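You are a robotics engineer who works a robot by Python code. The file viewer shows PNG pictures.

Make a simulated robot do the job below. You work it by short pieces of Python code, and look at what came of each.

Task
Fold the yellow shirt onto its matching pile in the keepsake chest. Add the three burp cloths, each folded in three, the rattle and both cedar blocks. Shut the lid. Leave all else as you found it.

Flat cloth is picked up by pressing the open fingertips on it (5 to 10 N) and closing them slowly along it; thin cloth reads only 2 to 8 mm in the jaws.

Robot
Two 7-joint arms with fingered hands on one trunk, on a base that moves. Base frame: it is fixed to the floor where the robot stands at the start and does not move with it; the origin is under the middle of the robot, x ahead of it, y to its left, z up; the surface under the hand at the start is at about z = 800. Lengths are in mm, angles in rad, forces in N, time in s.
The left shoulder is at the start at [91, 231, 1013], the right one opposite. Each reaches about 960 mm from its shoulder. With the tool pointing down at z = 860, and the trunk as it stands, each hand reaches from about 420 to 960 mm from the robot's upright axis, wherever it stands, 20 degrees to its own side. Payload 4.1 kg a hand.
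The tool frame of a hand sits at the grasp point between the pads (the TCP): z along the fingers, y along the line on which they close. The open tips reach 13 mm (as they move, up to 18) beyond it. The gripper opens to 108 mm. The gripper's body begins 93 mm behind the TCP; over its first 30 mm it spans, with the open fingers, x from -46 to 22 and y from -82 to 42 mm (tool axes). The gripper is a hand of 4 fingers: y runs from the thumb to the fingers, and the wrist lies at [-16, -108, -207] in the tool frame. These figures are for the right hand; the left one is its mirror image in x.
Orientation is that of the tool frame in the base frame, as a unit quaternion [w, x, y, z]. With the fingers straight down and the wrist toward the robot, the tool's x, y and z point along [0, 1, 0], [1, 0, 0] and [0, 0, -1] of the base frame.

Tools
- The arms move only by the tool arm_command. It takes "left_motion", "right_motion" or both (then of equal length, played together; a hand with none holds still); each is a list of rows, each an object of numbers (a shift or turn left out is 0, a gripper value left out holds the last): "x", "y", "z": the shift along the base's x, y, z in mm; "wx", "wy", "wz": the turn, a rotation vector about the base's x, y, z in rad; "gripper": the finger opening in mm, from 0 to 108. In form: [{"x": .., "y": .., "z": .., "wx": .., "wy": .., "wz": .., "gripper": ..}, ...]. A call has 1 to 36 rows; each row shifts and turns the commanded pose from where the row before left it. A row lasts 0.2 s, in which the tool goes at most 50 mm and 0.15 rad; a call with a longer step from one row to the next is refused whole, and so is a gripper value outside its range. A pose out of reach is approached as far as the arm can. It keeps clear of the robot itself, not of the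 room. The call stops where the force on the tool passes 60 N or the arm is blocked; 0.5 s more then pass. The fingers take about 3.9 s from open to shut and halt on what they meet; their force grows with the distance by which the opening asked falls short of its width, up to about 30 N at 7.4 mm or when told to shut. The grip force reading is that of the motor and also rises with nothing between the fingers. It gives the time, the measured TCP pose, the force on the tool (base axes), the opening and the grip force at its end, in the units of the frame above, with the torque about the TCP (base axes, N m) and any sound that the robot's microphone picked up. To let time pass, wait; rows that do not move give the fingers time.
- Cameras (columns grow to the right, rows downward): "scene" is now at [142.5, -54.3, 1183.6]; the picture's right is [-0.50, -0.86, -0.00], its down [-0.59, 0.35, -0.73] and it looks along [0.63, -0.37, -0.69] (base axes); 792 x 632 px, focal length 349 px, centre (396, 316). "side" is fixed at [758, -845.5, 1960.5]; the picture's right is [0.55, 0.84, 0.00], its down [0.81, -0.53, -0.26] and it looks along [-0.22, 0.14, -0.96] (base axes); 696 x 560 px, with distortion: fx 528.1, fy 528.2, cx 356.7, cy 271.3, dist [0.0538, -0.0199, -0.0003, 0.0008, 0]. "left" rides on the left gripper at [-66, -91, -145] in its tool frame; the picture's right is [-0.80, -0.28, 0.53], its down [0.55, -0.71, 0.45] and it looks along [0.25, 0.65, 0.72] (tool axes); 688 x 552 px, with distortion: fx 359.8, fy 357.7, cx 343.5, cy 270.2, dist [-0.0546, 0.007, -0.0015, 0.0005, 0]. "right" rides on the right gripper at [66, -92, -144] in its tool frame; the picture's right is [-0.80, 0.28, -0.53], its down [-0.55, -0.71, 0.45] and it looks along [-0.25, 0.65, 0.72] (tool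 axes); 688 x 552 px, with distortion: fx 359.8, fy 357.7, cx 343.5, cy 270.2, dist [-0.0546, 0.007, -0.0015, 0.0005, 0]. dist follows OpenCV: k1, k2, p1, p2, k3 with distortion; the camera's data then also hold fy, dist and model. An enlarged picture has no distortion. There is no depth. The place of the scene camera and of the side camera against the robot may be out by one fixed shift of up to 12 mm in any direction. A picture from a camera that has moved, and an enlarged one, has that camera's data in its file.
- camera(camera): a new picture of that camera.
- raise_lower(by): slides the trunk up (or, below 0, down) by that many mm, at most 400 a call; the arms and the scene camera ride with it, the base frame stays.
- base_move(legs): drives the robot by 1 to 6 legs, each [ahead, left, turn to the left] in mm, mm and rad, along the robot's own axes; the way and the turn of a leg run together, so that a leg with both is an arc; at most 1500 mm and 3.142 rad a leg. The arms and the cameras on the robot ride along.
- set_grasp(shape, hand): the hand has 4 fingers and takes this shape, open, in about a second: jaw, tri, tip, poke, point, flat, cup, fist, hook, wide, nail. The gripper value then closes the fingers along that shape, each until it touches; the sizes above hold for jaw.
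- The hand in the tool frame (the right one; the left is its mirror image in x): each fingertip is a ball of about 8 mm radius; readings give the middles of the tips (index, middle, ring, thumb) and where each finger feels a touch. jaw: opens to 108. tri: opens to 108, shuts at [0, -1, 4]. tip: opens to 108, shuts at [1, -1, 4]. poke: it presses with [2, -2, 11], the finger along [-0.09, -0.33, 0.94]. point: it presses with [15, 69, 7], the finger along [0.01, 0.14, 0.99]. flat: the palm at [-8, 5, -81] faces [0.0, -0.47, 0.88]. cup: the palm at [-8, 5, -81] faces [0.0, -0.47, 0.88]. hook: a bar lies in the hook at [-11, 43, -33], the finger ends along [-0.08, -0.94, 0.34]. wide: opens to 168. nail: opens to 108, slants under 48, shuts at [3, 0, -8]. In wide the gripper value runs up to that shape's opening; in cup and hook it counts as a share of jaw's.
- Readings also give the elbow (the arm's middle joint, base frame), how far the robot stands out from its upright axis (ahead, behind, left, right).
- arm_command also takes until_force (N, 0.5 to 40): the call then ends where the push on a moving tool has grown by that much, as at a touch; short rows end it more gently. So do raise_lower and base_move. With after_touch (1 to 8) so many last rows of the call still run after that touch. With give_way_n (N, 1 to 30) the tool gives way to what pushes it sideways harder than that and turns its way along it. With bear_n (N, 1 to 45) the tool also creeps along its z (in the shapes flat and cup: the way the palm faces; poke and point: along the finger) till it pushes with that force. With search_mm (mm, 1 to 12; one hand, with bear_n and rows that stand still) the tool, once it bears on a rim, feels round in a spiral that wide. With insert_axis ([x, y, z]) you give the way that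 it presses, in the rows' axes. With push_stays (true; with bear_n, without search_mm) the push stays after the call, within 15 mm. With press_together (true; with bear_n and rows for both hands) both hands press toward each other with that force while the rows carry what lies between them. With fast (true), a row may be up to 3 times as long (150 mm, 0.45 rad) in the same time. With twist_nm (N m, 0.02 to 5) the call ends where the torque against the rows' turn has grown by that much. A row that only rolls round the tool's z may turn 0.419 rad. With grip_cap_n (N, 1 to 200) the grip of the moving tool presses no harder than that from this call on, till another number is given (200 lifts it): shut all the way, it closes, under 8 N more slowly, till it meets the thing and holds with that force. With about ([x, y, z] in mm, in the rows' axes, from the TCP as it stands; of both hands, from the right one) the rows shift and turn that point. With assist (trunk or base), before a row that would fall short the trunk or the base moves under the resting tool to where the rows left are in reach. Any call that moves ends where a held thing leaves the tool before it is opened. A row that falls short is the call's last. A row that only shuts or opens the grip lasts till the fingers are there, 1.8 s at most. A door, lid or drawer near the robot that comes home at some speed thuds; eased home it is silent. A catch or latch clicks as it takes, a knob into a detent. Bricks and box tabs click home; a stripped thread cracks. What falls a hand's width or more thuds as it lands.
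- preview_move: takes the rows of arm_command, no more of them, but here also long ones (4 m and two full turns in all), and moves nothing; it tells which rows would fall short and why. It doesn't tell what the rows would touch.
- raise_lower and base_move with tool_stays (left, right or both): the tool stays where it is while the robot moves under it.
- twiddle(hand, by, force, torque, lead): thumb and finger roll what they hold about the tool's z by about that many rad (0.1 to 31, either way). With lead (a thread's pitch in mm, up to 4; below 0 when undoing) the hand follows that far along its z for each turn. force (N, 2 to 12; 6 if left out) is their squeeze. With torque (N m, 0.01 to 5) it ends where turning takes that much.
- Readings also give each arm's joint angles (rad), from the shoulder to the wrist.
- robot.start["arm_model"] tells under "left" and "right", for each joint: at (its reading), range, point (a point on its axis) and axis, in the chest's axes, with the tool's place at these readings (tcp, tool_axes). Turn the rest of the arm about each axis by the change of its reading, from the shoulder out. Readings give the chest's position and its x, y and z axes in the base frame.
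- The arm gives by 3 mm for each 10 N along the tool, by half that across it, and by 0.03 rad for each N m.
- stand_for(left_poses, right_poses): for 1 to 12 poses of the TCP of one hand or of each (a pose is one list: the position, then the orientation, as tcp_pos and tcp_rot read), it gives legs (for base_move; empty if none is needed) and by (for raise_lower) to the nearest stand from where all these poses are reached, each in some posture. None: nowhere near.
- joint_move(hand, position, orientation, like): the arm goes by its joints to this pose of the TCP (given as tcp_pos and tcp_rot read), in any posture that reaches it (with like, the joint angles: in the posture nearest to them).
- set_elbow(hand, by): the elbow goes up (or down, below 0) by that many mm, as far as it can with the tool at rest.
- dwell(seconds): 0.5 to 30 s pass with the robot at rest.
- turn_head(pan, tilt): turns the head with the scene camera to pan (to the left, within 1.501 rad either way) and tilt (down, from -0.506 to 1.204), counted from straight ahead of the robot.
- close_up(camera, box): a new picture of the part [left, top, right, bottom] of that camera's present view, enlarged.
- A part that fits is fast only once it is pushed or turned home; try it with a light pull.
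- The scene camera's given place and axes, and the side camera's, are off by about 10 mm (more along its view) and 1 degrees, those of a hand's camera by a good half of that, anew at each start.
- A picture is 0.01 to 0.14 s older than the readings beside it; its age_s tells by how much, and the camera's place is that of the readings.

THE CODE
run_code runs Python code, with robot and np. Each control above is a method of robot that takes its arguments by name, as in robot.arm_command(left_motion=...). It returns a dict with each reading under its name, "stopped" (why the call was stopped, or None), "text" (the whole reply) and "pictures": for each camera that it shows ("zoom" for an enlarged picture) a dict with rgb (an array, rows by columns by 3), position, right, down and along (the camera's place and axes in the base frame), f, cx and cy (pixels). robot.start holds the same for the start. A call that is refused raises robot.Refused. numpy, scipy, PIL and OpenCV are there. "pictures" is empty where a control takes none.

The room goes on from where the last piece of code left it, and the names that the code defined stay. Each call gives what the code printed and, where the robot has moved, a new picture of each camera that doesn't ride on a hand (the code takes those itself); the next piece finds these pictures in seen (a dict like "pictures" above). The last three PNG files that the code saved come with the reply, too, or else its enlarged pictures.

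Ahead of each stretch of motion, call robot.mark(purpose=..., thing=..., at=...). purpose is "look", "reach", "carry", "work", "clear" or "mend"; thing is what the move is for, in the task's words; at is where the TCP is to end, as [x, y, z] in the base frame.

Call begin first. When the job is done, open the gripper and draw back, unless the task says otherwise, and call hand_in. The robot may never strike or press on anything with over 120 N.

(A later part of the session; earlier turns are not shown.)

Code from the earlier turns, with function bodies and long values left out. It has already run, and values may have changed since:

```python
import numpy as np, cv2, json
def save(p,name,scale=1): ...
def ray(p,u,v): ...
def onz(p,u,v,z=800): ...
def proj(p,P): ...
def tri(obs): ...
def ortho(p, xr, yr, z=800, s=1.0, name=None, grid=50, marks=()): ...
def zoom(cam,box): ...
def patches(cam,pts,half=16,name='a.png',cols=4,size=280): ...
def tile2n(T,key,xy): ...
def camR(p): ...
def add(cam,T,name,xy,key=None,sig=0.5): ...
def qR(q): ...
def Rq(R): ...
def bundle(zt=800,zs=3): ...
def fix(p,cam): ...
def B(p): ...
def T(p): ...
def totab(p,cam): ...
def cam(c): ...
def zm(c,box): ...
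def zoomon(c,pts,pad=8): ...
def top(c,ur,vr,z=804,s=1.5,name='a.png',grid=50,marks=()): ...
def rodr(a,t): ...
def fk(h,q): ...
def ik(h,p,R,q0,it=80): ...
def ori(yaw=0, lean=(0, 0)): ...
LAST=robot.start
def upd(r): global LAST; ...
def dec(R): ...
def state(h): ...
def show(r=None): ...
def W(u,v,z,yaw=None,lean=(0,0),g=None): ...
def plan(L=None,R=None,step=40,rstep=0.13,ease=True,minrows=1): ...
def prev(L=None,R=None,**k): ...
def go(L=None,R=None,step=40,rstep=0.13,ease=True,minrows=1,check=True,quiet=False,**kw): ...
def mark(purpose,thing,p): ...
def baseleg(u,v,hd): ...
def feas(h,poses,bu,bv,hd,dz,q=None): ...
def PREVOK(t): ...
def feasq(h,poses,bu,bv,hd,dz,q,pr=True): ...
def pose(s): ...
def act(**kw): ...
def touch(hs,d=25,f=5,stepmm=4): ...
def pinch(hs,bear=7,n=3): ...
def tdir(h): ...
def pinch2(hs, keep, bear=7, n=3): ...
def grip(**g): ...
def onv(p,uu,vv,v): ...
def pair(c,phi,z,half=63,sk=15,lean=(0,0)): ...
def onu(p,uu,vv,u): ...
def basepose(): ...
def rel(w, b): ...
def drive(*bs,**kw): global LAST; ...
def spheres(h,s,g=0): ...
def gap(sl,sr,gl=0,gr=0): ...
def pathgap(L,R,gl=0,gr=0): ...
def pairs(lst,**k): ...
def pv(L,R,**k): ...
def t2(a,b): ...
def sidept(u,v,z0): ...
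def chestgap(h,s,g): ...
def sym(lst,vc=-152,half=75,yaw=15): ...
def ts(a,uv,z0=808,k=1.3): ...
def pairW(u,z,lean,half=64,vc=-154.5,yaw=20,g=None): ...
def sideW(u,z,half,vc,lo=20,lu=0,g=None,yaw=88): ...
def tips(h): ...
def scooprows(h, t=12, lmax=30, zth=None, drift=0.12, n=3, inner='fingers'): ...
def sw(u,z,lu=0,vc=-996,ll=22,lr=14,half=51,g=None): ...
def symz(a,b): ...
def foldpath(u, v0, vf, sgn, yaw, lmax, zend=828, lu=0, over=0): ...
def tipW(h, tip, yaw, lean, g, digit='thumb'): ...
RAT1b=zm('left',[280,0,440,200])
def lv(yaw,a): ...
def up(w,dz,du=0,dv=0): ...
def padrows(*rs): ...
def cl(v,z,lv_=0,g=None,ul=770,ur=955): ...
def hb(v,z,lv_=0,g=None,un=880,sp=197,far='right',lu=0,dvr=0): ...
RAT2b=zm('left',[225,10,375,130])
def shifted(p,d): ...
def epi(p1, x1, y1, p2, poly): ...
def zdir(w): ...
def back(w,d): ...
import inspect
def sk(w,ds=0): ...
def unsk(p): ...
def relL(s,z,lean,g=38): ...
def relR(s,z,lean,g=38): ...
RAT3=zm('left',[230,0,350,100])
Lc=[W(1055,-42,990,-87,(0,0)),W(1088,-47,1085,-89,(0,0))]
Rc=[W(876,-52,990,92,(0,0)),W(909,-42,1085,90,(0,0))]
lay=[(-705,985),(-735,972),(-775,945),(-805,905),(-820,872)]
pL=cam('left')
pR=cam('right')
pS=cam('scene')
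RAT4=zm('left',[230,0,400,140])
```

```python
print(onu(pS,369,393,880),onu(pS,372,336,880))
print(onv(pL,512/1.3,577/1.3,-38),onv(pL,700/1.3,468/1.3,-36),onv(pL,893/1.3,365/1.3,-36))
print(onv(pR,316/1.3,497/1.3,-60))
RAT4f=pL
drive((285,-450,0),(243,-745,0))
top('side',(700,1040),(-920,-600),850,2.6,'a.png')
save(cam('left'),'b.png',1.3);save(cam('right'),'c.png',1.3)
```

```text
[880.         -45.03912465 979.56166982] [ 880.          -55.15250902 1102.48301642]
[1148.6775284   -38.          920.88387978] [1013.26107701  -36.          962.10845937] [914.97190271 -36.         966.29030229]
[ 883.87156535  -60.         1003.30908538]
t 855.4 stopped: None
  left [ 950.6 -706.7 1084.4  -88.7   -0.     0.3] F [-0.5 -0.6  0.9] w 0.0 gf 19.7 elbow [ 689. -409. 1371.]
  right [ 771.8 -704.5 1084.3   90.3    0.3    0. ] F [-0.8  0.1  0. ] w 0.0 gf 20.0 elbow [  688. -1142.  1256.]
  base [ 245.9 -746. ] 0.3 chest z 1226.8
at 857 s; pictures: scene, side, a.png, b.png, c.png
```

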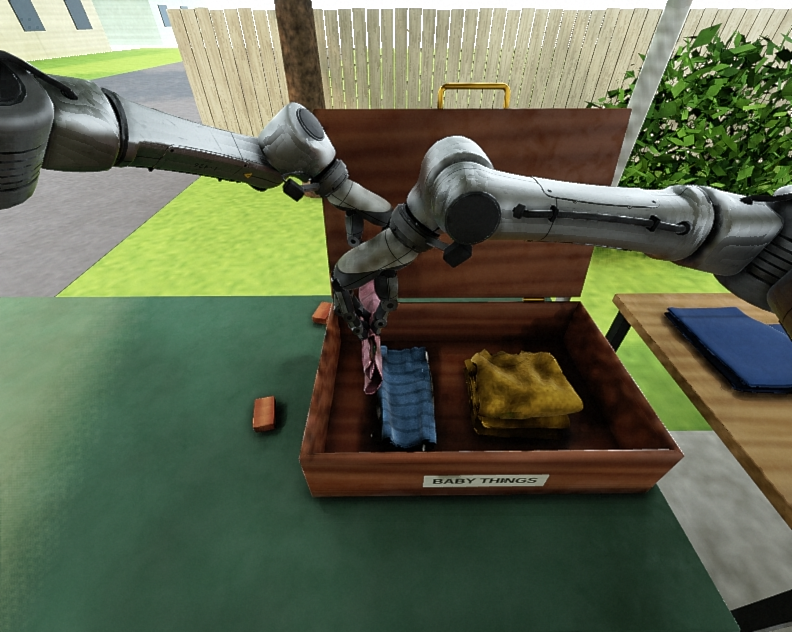

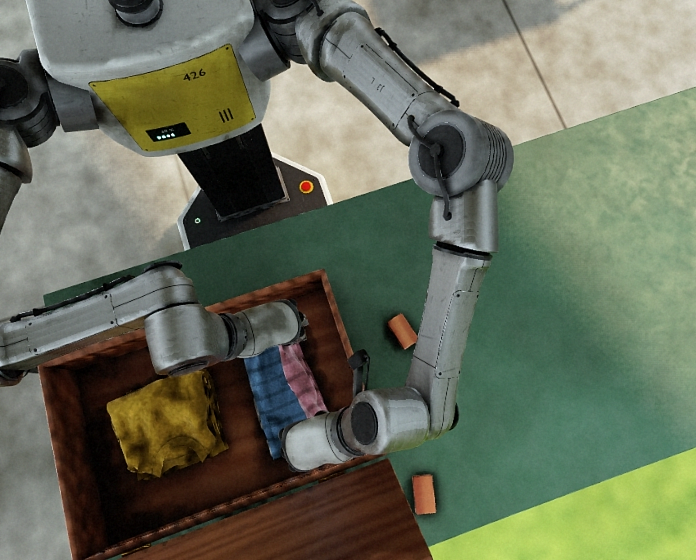

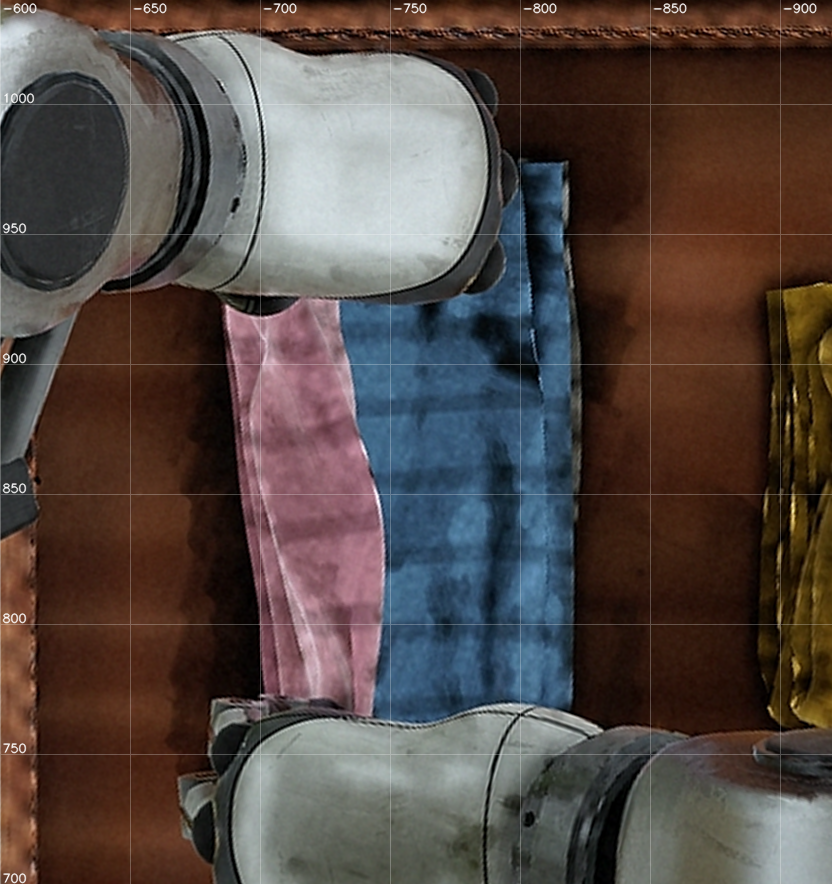

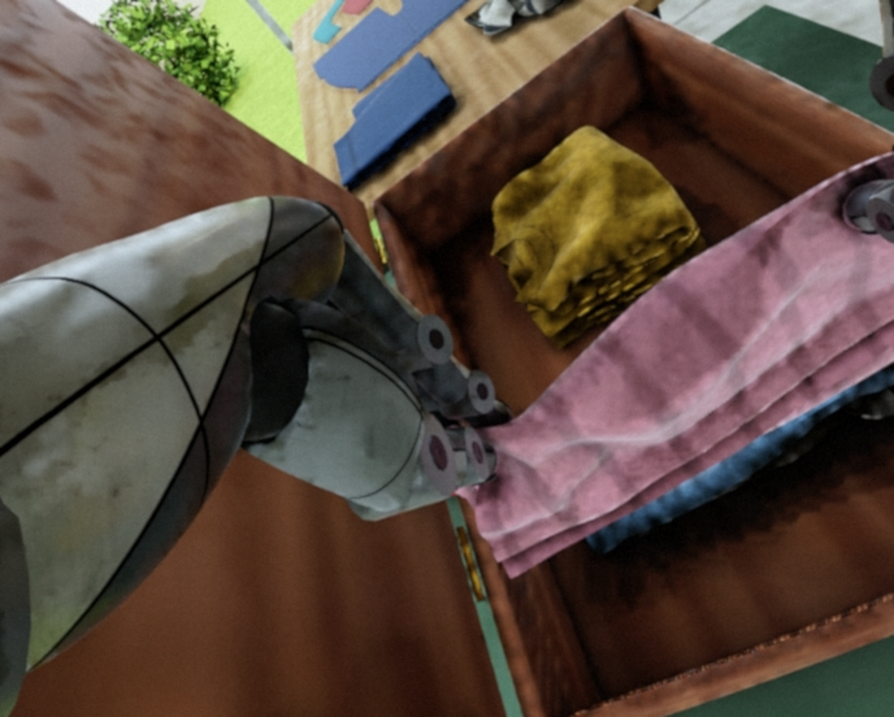

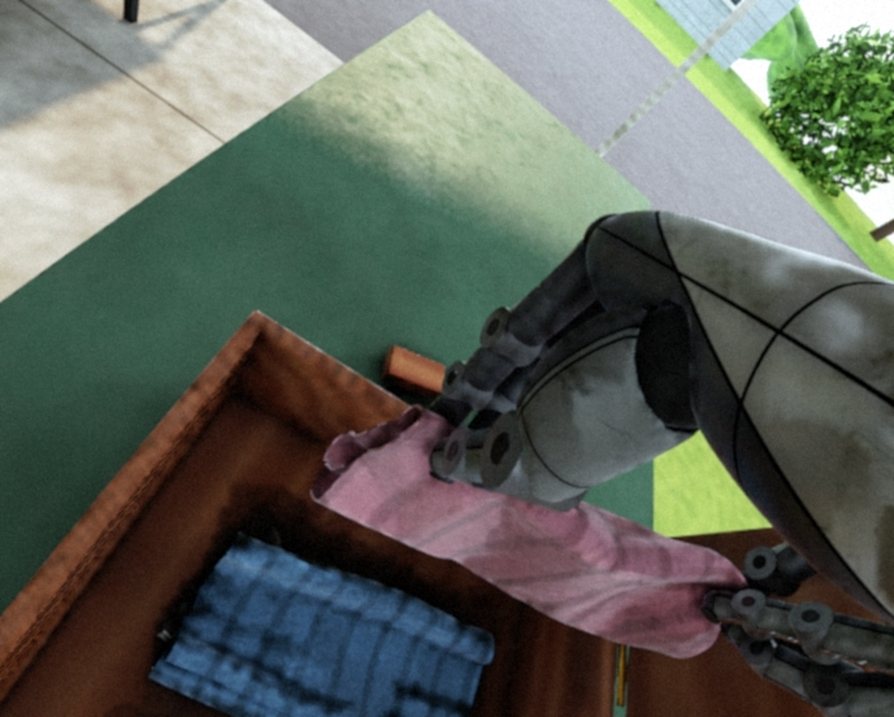

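```python
pL=cam('left');pR=cam('right');pS=cam('scene');pD=cam('side')
print(tri([(pR,243/1.3,535/1.3),(pS,391,447)]),tri([(pR,152/1.3,676/1.3),(pS,437,442)]))
for z in (840,850): print(z,onz(pR,243/1.3,535/1.3,z),onz(pR,492/1.3,634/1.3,z),onz(pR,152/1.3,676/1.3,z),onz(pL,590/1.3,543/1.3,z))
ortho(pR,(700,1020),(-880,-660),846,2.6,'a.png',grid=20)
save(zm('scene',[350,320,470,470]),'b.png',1.1)
```

```text
(array([ 735.34388871, -729.61369067,  840.13897363]), [11.8, 11.8]) (array([ 734.14142837, -819.70958576,  848.55740398]), [3.1, 3.1])
840 [ 740.11976396 -718.46660335  840.        ] [ 975.81285913 -701.26098951  840.        ] [ 735.36430768 -816.98432802  840.        ] [ 972.22579551 -716.89867274  840.        ]
850 [ 739.23332325 -720.59244731  850.        ] [ 968.91358425 -703.82577082  850.        ] [ 734.59918478 -816.59685804  850.        ] [ 969.99528682 -714.4362643   850.        ]
at 857 s; pictures: a.png, b.png
```

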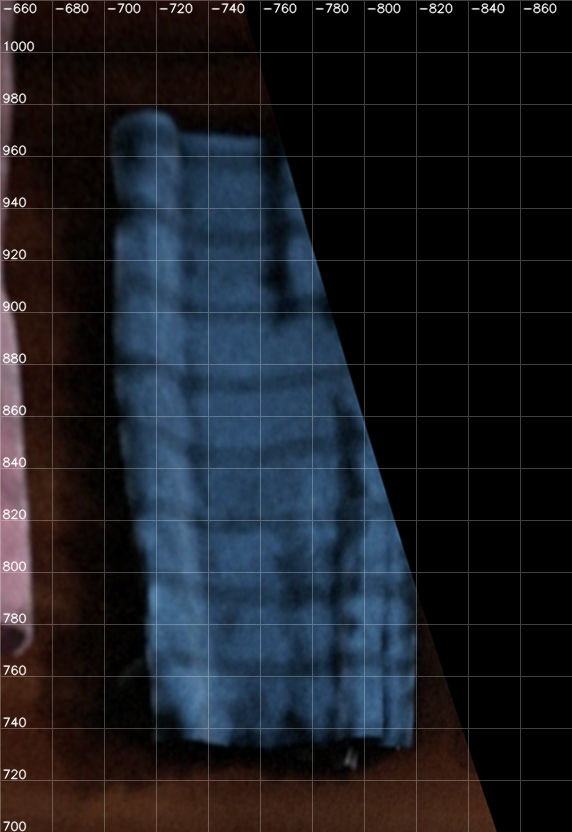

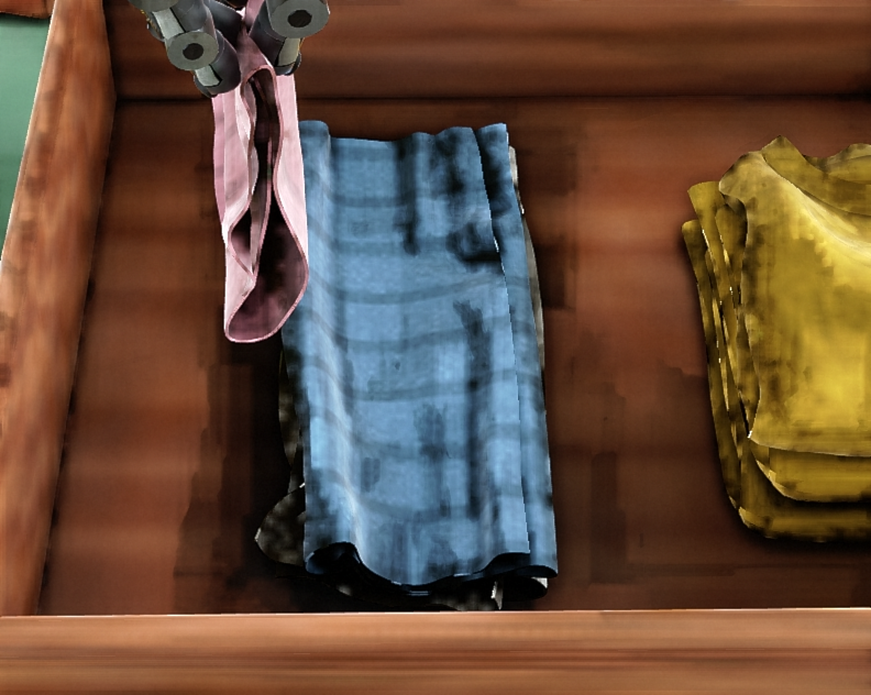

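```python
lay=[(-702,1010,0),(-706,975,0),(-724,956,-1),(-756,943,-4),(-790,915,-7),(-809,886,-9),(-811,868,-10)]
Ll=[W(945,v-2,z,-89,(0,l)) for v,z,l in lay];Rl=[W(766,v+2,z,90,(0,l)) for v,z,l in lay]
print(pv(Ll,Rl,step=20),[chestgap('left',w['s'],0) for w in Ll],[chestgap('right',w['s'],0) for w in Rl])
feasq('right',Rl[-2:],*basepose(),239,np.array(LAST['right_joint angles']),True)
feasq('left',Ll[-2:],*basepose(),239,np.array(LAST['left_joint angles']),True)
mark('carry','pink burp cloth',Ll[-1]['s'])
go(L=Ll,R=Rl,step=18)
top('side',(700,1040),(-920,-600),855,2.6,'a.png')
save(zm('scene',[340,310,490,480]),'b.png',1.1);save(cam('left'),'c.png',1.3)
```

```text
(15, 'every row is in reach') [(73, 8), (54, 8), (44, 8), (41, 8), (39, 9), (37, 10), (37, 10)] [(97, 0), (80, 0), (80, 0), (78, 0), (76, 1), (64, 20), (46, 20)]
    [ 766. -807.  886.   90.    0.   -9.] 0.44 [ 0.86  0.92 -1.06  2.07  1.51 -0.83 -0.45] elbow [  591. -1230.  1103.]
    [ 766. -809.  868.   90.    0.  -10.] 0.47 [ 0.77  0.88 -0.99  2.04  1.49 -0.87 -0.5 ] elbow [  577. -1227.  1073.]
    [ 945. -811.  886.  -89.    0.   -9.] 0.62 [ 1.4   0.28 -1.56  0.65 -0.98  1.01  2.01] elbow [ 710. -525. 1173.]
    [ 945. -813.  868.  -89.    0.  -10.] 0.55 [ 1.35  0.24 -1.45  0.59 -1.12  1.05  2.01] elbow [ 705. -537. 1153.]
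t 861.0 stopped: None
  left [ 945.6 -813.1  867.7  -88.9   -0.1  -10.4] F [ 0.7 -1.2  0. ] w 0.0 gf 20.4 elbow [ 722. -545. 1237.]
  right [ 765.7 -808.8  868.2   89.9    0.2   -9.9] F [-1.   0.5  1.5] w 0.0 gf 19.6 elbow [  602. -1237.  1128.]
  base [ 245.9 -745.9] 0.4 chest z 1227.7
at 861 s; pictures: scene, side, a.png, b.png, c.png
```

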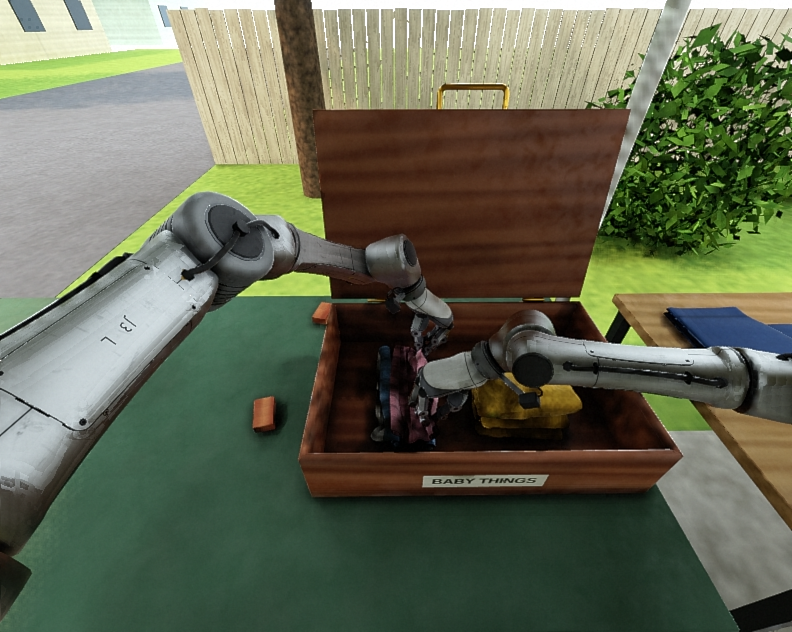

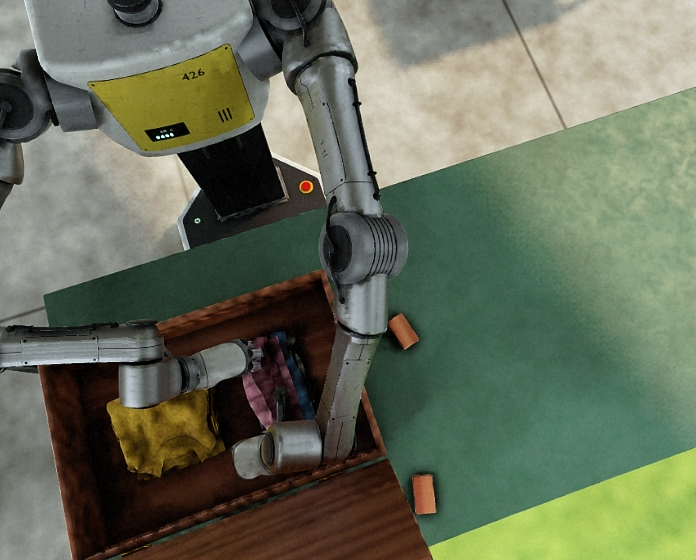

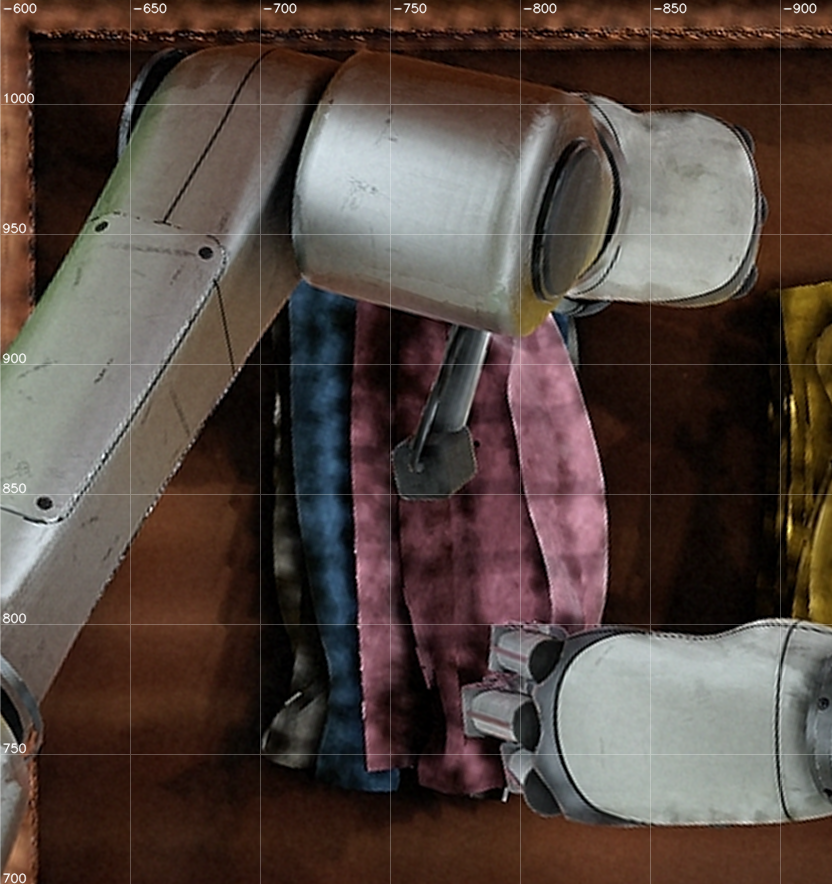

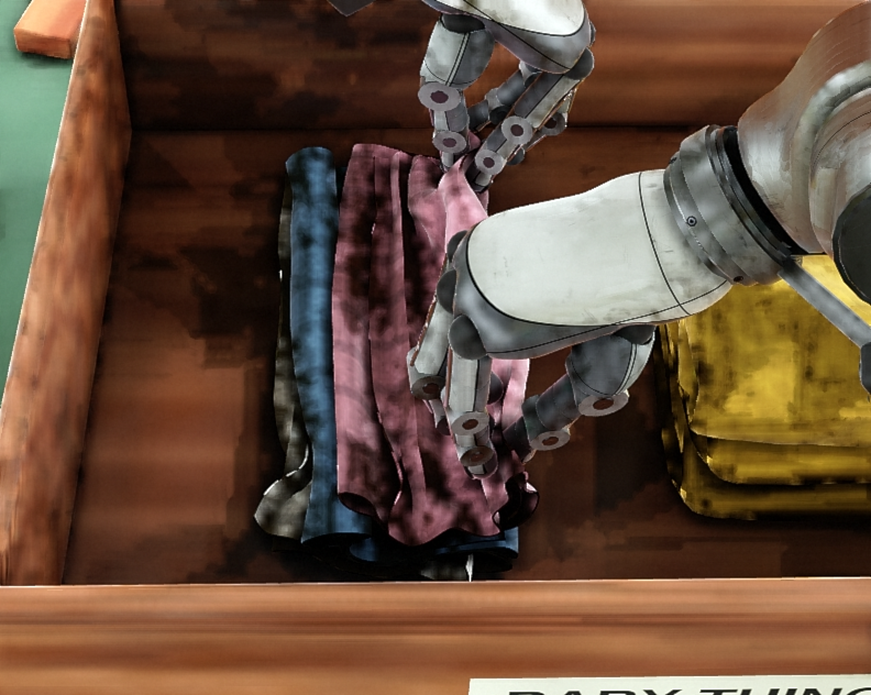

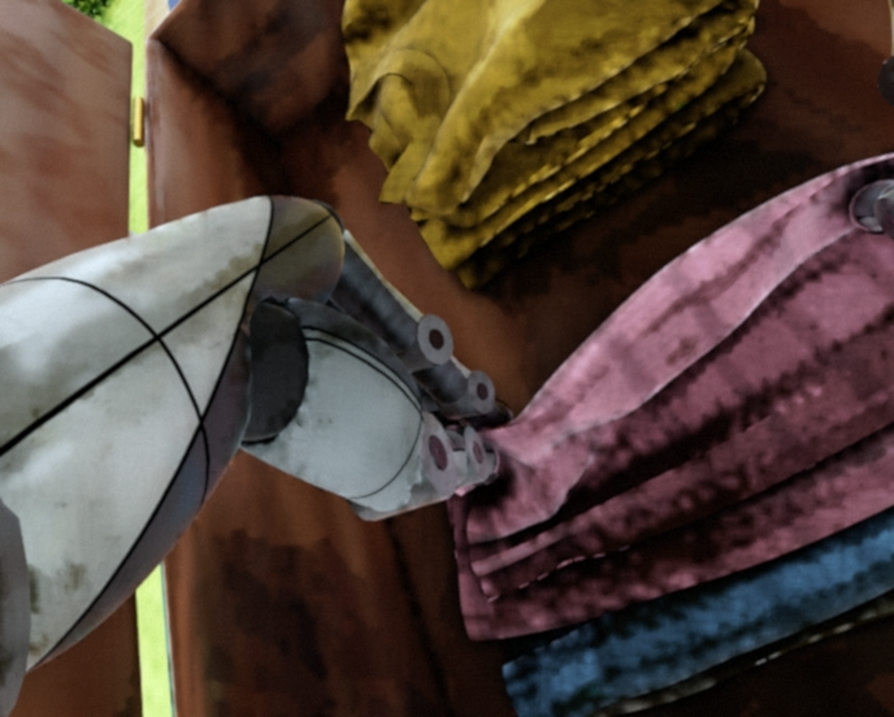

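```python
print(tips('left'),tips('right'))
wl=tipW('left',(946,-806,867),-89,(0,-2),32,'thumb');wr=tipW('right',(766,-810,866),90,(0,-2),32,'fingers')
print(wl,wr)
mark('clear','pink burp cloth',wl['s']+[0,-10,130,0,0,0])
go(L=[wl],R=[wr],minrows=6)
top('side',(700,1040),(-920,-600),855,2.6,'a.png')
save(zm('scene',[360,320,490,470]),'b.png',1.1);save(zm('left',[300,100,688,552]),'c.png',1.2)
```

```text
[[ 932.1 -813.6  863.4]
 [ 953.  -817.2  861. ]
 [ 972.2 -812.1  868.4]
 [ 944.2 -802.3  865.3]] [[ 757.7 -801.2  864. ]
 [ 775.4 -803.   863.9]
 [ 793.7 -807.8  867. ]
 [ 765.4 -818.7  863.5]]
{'s': array([ 946.41885775, -830.103875  ,  869.66040754,  -89.        ,    0.        ,   -2.        ]), 'g': 32} {'s': array([ 766.        , -834.10752809,  868.66027997,   90.        ,    0.        ,   -2.        ]), 'g': 32}
t 862.7 stopped: None
  left [ 945.8 -830.1  870.1  -89.1    0.2   -1.8] F [ 0.6 -2.1  0.8] w 32.3 gf 0.1 elbow [ 722. -525. 1217.]
  right [ 767.1 -834.3  869.1   90.     0.1   -2.2] F [-2.9  2.3  0.9] w 31.5 gf 0.0 elbow [  606. -1239.  1145.]
  base [ 245.9 -745.9] 0.4 chest z 1227.7
at 863 s; pictures: scene, side, a.png, b.png, c.png
```

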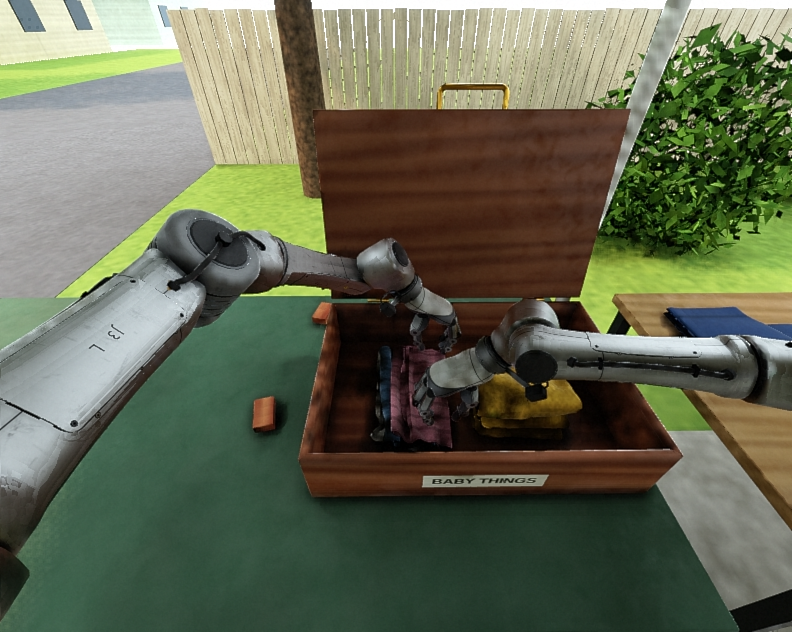

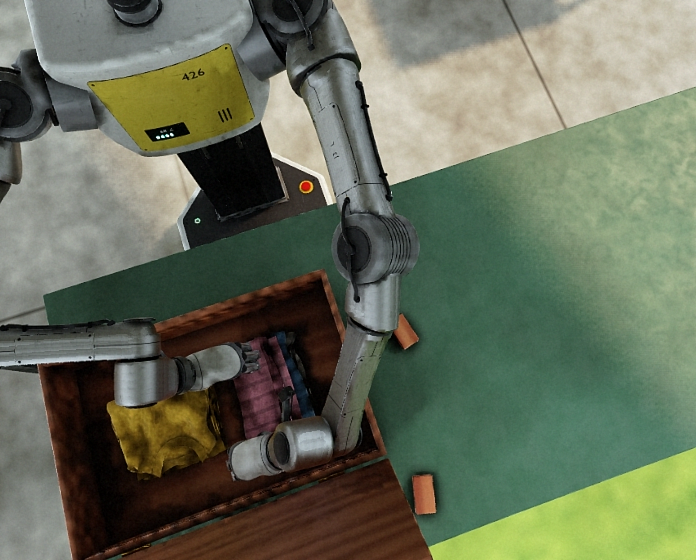

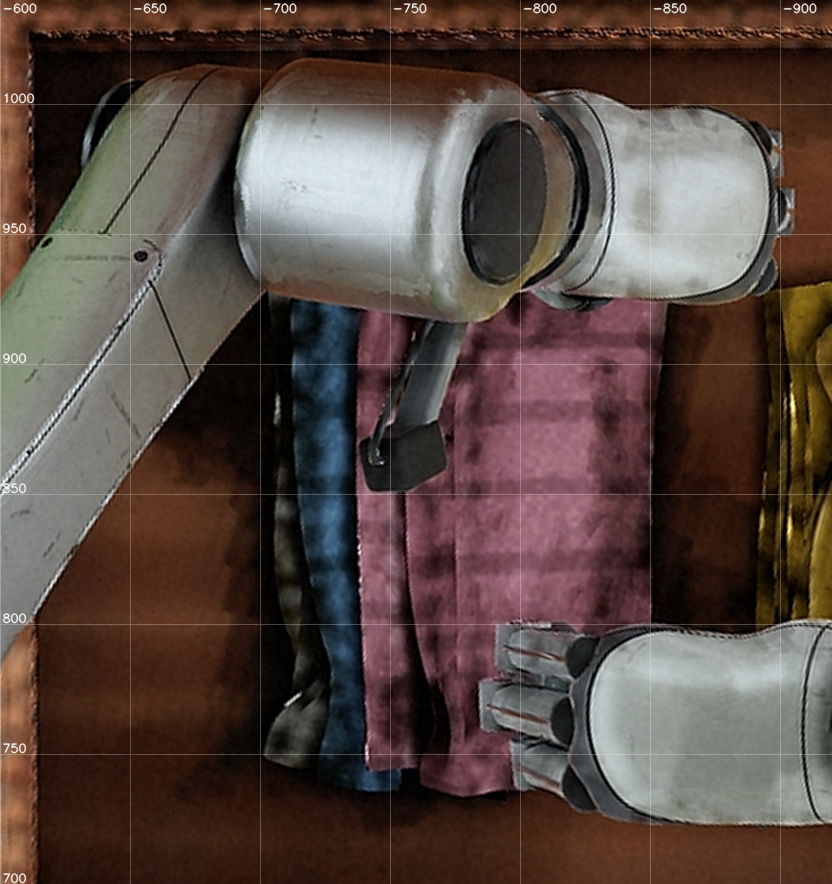

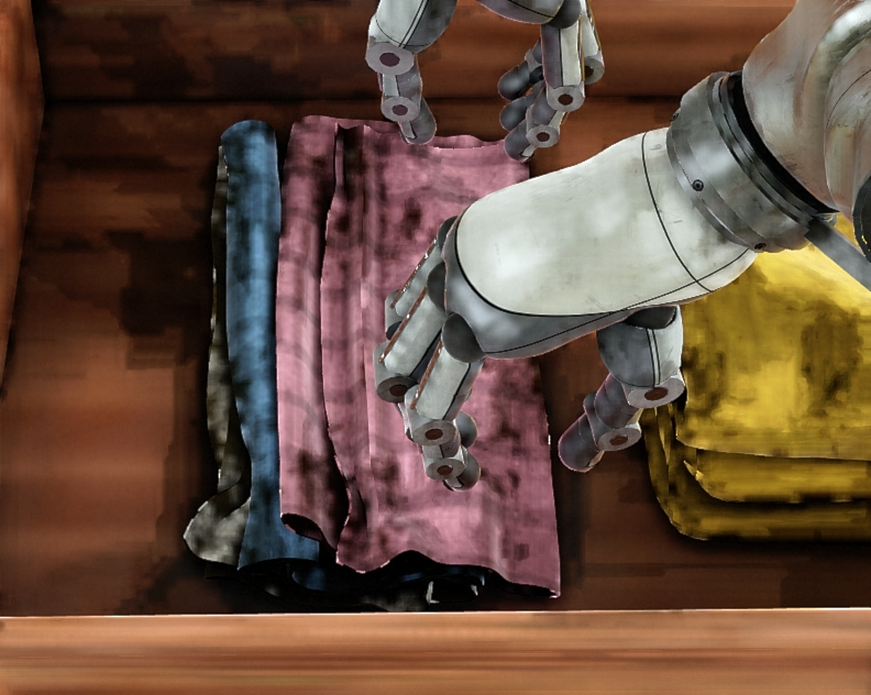

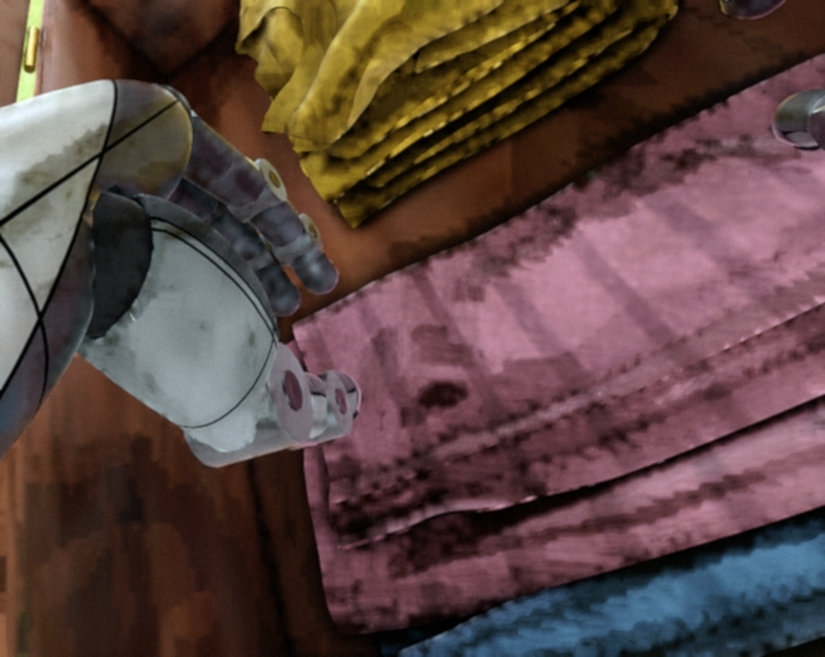

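```python
save(RAT2b,'a.png',1.2);save(RAT3,'b.png',1.2);save(RAT4,'c.png',1.2)
for p in (RAT1b,RAT2b,RAT3,RAT4): print(p['rgb'].shape,T(p['position']).round(1) if 'pos' not in p else p['pos'],p['f'],list(p.keys()))
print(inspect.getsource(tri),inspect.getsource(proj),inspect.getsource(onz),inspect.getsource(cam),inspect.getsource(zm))
```

```text
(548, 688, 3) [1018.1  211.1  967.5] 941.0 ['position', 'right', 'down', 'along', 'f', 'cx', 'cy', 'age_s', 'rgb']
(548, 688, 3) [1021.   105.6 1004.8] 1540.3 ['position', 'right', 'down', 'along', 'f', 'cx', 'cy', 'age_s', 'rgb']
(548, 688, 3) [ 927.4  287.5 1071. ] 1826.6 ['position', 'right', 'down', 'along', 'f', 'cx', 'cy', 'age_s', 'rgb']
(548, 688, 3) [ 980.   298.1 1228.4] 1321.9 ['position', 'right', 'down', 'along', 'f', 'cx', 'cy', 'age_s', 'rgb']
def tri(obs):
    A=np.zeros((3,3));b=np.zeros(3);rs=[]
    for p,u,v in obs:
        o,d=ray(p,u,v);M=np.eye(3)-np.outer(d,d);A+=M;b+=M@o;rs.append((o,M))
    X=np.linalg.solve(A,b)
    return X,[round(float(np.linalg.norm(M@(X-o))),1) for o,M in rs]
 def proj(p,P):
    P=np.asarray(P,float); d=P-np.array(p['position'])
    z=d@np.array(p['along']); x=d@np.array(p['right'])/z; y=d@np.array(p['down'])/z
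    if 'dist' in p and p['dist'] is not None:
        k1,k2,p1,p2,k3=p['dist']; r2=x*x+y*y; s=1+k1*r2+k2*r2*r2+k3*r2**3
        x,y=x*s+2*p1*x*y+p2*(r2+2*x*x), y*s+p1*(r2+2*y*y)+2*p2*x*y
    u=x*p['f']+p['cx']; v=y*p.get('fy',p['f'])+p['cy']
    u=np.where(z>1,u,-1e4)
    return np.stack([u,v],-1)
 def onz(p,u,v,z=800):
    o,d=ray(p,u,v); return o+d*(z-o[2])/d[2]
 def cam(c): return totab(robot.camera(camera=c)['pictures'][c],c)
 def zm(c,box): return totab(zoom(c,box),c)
at 863 s; pictures: a.png, b.png, c.png
```

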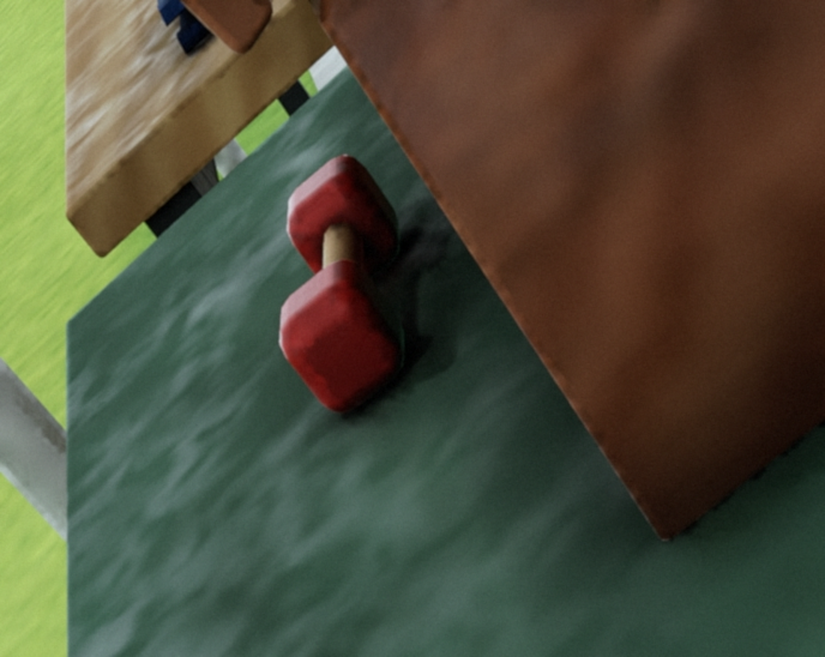

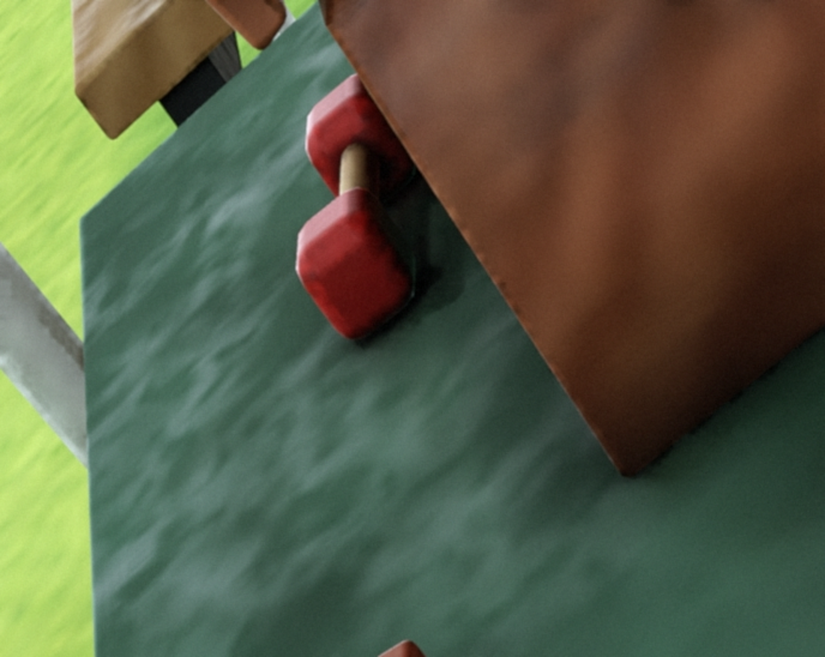

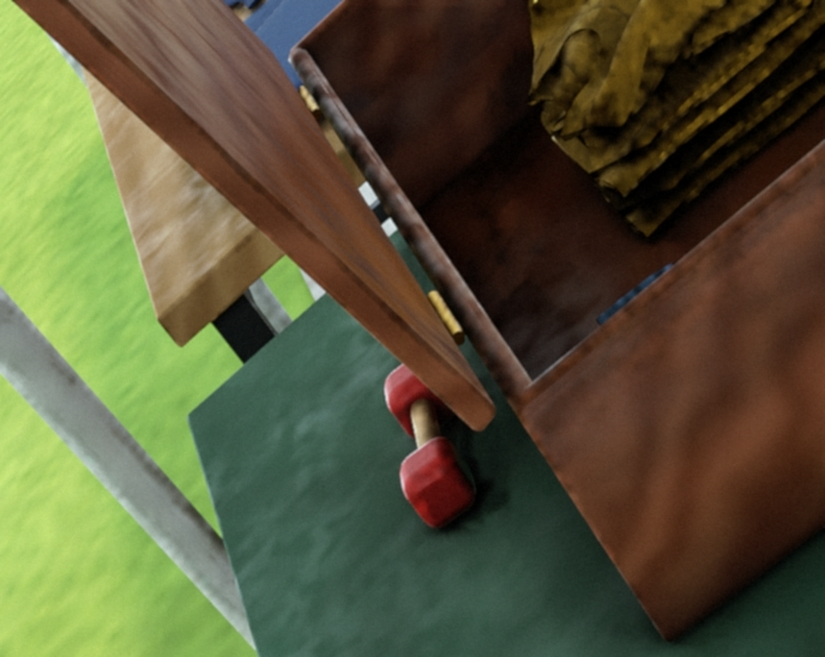

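```python
P3=[RAT2b,RAT3,RAT4]
pts={'chestcorner':[(665,540),(625,476),(669,640)],'tablecorner':[(68,322),(82,218),(189,415)],
'near centre':[(342,337),(355,266),(438,482)],'near bl':[(337,412),(353,340),(437,528)],'near br':[(402,362),(412,292),(475,500)],'near top':[(343,262),(356,190),(440,437)],
'far centre':[(342,215),(362,138),(417,400)],'handle far':[(338,232),(356,152),(421,406)]}
for k,v in pts.items():
    print(k,tri([(p,x/1.2,y/1.2) for p,(x,y) in zip(P3,v)]))
    z=800 if k in('chestcorner','tablecorner','near bl','near br') else (818 if 'top' not in k else 836)
    print('    ',[onz(p,x/1.2,y/1.2,z).round(0) for p,(x,y) in zip(P3,v)])
print(robot.start['text'][:1500] if 'text' in robot.start else '')
print(LAST['text'])
```

```text
chestcorner (array([1026.59928457, -610.36609754,  802.85778343]), [1.6, 0.5, 1.3])
     [array([1028., -615.,  800.]), array([1027., -619.,  800.]), array([1025., -615.,  800.])]
tablecorner (array([ 1222.45039843, -1204.70277   ,   810.55135996]), [2.3, 1.2, 1.3])
     [array([ 1236., -1262.,   800.]), array([ 1231., -1253.,   800.]), array([ 1226., -1238.,   800.])]
near centre (array([1083.52589431, -840.22776639,  822.24511165]), [1.5, 0.1, 1.4])
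     [array([1087., -855.,  818.]), array([1085., -855.,  818.]), array([1083., -850.,  818.])]
near bl (array([1097.33579581, -824.11103393,  810.18510017]), [1.9, 0.8, 1.2])
     [array([1104., -859.,  800.]), array([1101., -857.,  800.]), array([1098., -846.,  800.])]
near br (array([1071.33242754, -824.04882947,  809.06366274]), [1.2, 0.6, 0.6])
     [array([1075., -854.,  800.]), array([1074., -855.,  800.]), array([1072., -843.,  800.])]
near top (array([1069.4358219 , -848.62120724,  836.87969506]), [1.8, 0.1, 1.8])
     [array([1071., -850.,  836.]), array([1070., -852.,  836.]), array([1068., -851.,  836.])]
far centre (array([1068.29274647, -930.62225594,  827.08913006]), [1.0, 2.1, 1.9])
     [array([1072., -975.,  818.]), array([1070., -965.,  818.]), array([1071., -951.,  818.])]
handle far (array([1070.39136899, -917.13343716,  828.00160431]), [1.7, 1.0, 0.8])
     [array([1075., -960.,  818.]), array([1074., -957.,  818.]), array([1071., -941.,  818.])]
t: 0.0
left_tcp_pos: [690.9, -109.1, 932.4]
left_tcp_rot: [-0.001, 0.706, 0.708, 0.0]
left_contact_force: [0.0, 0.0, 0.0]
left_torque: [0.0, 0.0, 0.0]
left_grip_width: 107.5
left_grasp_force: 0.1
left_shape: jaw
left_fingertips: [[-8.9, 61.3, 4.6], [10.2, 62.2, 4.3], [27.9, 62.3, -0.2], [6.1, -60.1, 1.9]]
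left_joint angles: [1.826, 0.429, -1.251, 1.155, -1.911, 1.436, -2.014]
left_elbow: [460.0, 218.0, 1121.0]
right_tcp_pos: [448.2, -536.4, 1020.7]
right_tcp_rot: [-0.001, 0.706, 0.708, -0.001]
right_contact_force: [0.0, 0.0, 0.0]
right_torque: [0.0, 0.0, 0.0]
right_grip_width: 107.8
right_grasp_force: 0.1
right_shape: jaw
right_fingertips: [[8.7, 61.5, 3.5], [-9.9, 61.6, 4.1], [-28.6, 60.9, -0.1], [-6.9, -61.5, 1.7]]
right_joint angles: [0.962, 2.271, -0.737, 2.115, 1.99, -0.972, 0.333]
right_elbow: [-5.0, -554.0, 1192.0]
trunk travel left (down, up): [-494.0, 446.0]
robot x, y, heading: [-1.0, -0.9, 0.003]
stands out: [770.0, 290.0, 310.0, 640.0]
chest position: [3.3, -2.2, 986.9]
chest axes: [[1.0, 0.0, -0.0033], [0.0, 1.0, 0.0022], [0.0033, -0.0022, 1.0]]
head pan, tilt: [-0.527, 0.754]
t: 862.7
left_tcp_pos: [704.2, -1042.9, 870.1]
left_tcp_rot: [-0.016, 0.993, -0.12, 0.0]
left_contact_force: [0.0, -2.2, 0.8]
left_torque: [0.66, 0.23, -0.15]
left_grip_width: 32.3
left_grasp_force: 0.1
left_shape: jaw
left_fingertips: [[-9.1, 22.6, 4.5], [9.8, 24.5, 3.6], [26.7, 23.7, 0.0], [2.4, -23.7, 3.0]]
left_joint angles: [1.546, 0.309, -2.091, 0.845, -0.204, 0.721, 1.707]
left_elbow: [565.0, -691.1, 1217.0]
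right_tcp_pos: [530.3, -1001.7, 869.1]
right_tcp_rot: [0.002, 0.128, 0.992, 0.019]
right_contact_force: [-2.2, 3.0, 0.9]
right_torque: [-0.44, -0.13, 0.01]
right_grip_width: 31.5
right_grasp_force: 0.0
right_shape: jaw
right_fingertips: [[9.2, 23.9, 3.6], [-10.9, 22.9, 5.0], [-28.2, 24.7, -0.5], [-2.0, -25.2, 2.7]]
right_joint angles: [0.988, 0.99, -1.257, 2.107, 1.447, -0.777, -0.358]
right_elbow: [272.0, -1352.0, 1145.0]
left joints allow a turn about the tool's z of: [0.349, -0.873]
right joints allow a turn about the tool's z of: [1.92, -2.094]
trunk travel left (down, up): [-734.0, 206.0]
robot x, y, heading: [48.6, -783.9, -0.25]
stands out: [770.0, 290.0, 310.0, 570.0]
chest position: [56.7, -786.2, 1227.7]
chest axes: [[0.9684, -0.2494, -0.0049], [0.2494, 0.9684, 0.0012], [0.0044, -0.0023, 1.0]]
head pan, tilt: [0.0, 0.698]
at 863 s; pictures: none, as the robot has not moved
```

```python
am=robot.start['arm_model']['left'];print(am)
save(zm('side',[120,60,380,280]),'a.png',1.3)
print(robot.start.keys())
```

```text
{'at': [1.82614, 0.42848, -1.2514, 1.15558, -1.91131, 1.43588, -2.01463], 'range': [[-1.15192, 2.96706], [-0.40143, 2.56563], [-2.56563, 2.56563], [0.03491, 2.51327], [-2.86234, 2.86234], [-2.00713, 2.00713], [-3.00197, 3.00197]], 'point': [[66.7, 167.9, 0.2], [87.7, 233.5, 26.1], [197.8, 239.1, 58.3], [455.9, 220.8, 134.8], [527.7, 140.5, 158.5], [575.5, -88.3, 157.3], [608.8, -88.4, 113.5]], 'axis': [[0.001, -0.956, -0.2934], [-0.2557, -0.2839, 0.9242], [-0.9587, -0.0491, -0.2803], [0.2819, -0.0312, -0.9589], [-0.4217, 0.8937, -0.1531], [0.7181, 0.4323, 0.5454], [-0.6053, 0.0012, 0.796]], 'slides': [False, False, False, False, False, False, False], 'tcp': [684.7, -104.9, -49.1], 'tool_axes': [[-0.0019, 1.0, -0.0029], [1.0, 0.0019, 0.0043], [0.0043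, -0.0029, -1.0]]}
dict_keys(['stopped', 'text', 't', 'left_tcp_pos', 'left_tcp_rot', 'left_contact_force', 'left_torque', 'left_grip_width', 'left_grasp_force', 'left_shape', 'left_fingertips', 'left_joint angles', 'left_elbow', 'right_tcp_pos', 'right_tcp_rot', 'right_contact_force', 'right_torque', 'right_grip_width', 'right_grasp_force', 'right_shape', 'right_fingertips', 'right_joint angles', 'right_elbow', 'trunk travel left (down, up)', 'robot x, y, heading', 'stands out', 'chest position', 'chest axes', 'head pan, tilt', 'pictures', 'arm_model'])
at 863 s; pictures: a.png
```

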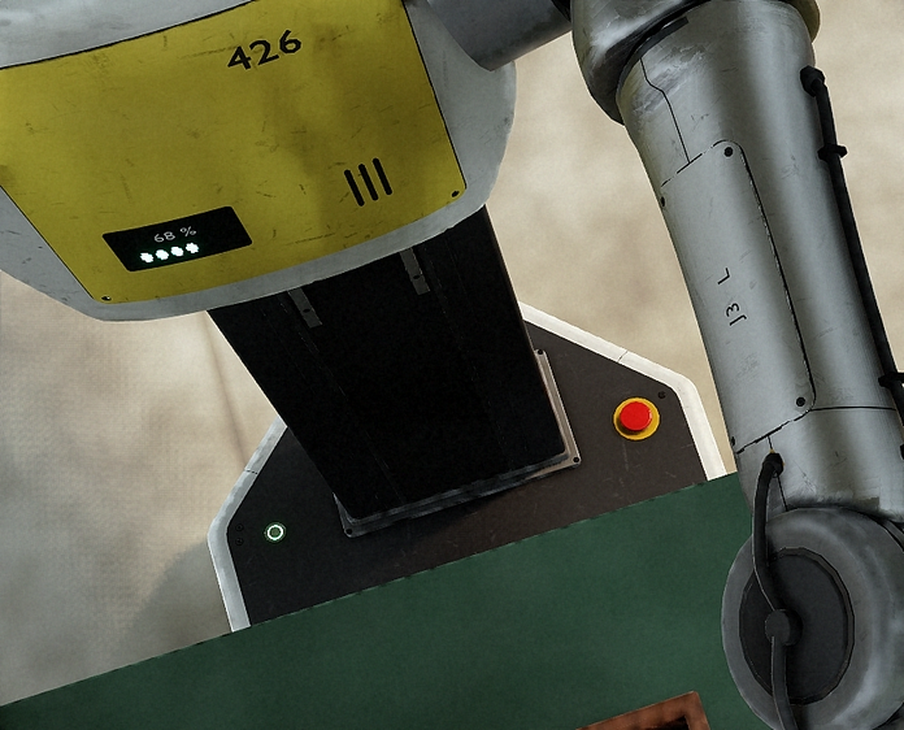

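```python
zc=zm('side',[120,60,380,280])
for z in (150,200,250,300,350,400):
    print(z,onz(zc,352/1.3,517/1.3,z).round(),onz(zc,565/1.3,452/1.3,z).round(),onz(zc,210/1.3,535/1.3,z).round(),onz(zc,692/1.3,385/1.3,z).round())
print(basepose())
for z in (600,800,900,1000,1100): print(z,onz(zc,210/1.3,312/1.3,z).round(),onz(zc,487/1.3,208/1.3,z).round())
save(zm('side',[330,400,500,560]),'a.png',1.2)
save(zm('scene',[280,70,420,330]),'b.png',1.2)
```

```text
150 [ 131. -880.  150.] [ 133. -637.  150.] [  102. -1032.   150.] [ 101. -479.  150.]
200 [ 153. -873.  200.] [ 155. -636.  200.] [  125. -1021.   200.] [ 124. -483.  200.]
250 [ 176. -866.  250.] [ 177. -636.  250.] [  148. -1010.   250.] [ 147. -487.  250.]
300 [ 198. -859.  300.] [ 200. -636.  300.] [ 171. -999.  300.] [ 171. -491.  300.]
350 [ 220. -852.  350.] [ 222. -636.  350.] [ 194. -988.  350.] [ 194. -495.  350.]
400 [ 243. -845.  400.] [ 244. -635.  400.] [ 217. -977.  400.] [ 217. -499.  400.]
(np.float64(245.93006554493672), np.float64(-745.9085552941882), np.float64(0.37605512172941774))
600 [ 114. -884.  600.] [  94. -633.  600.]
800 [ 235. -847.  800.] [ 218. -632.  800.]
900 [ 296. -828.  900.] [ 280. -632.  900.]
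1000 [ 356. -809. 1000.] [ 343. -631. 1000.]
1100 [ 417. -790. 1100.] [ 405. -631. 1100.]
at 863 s; pictures: a.png, b.png
```

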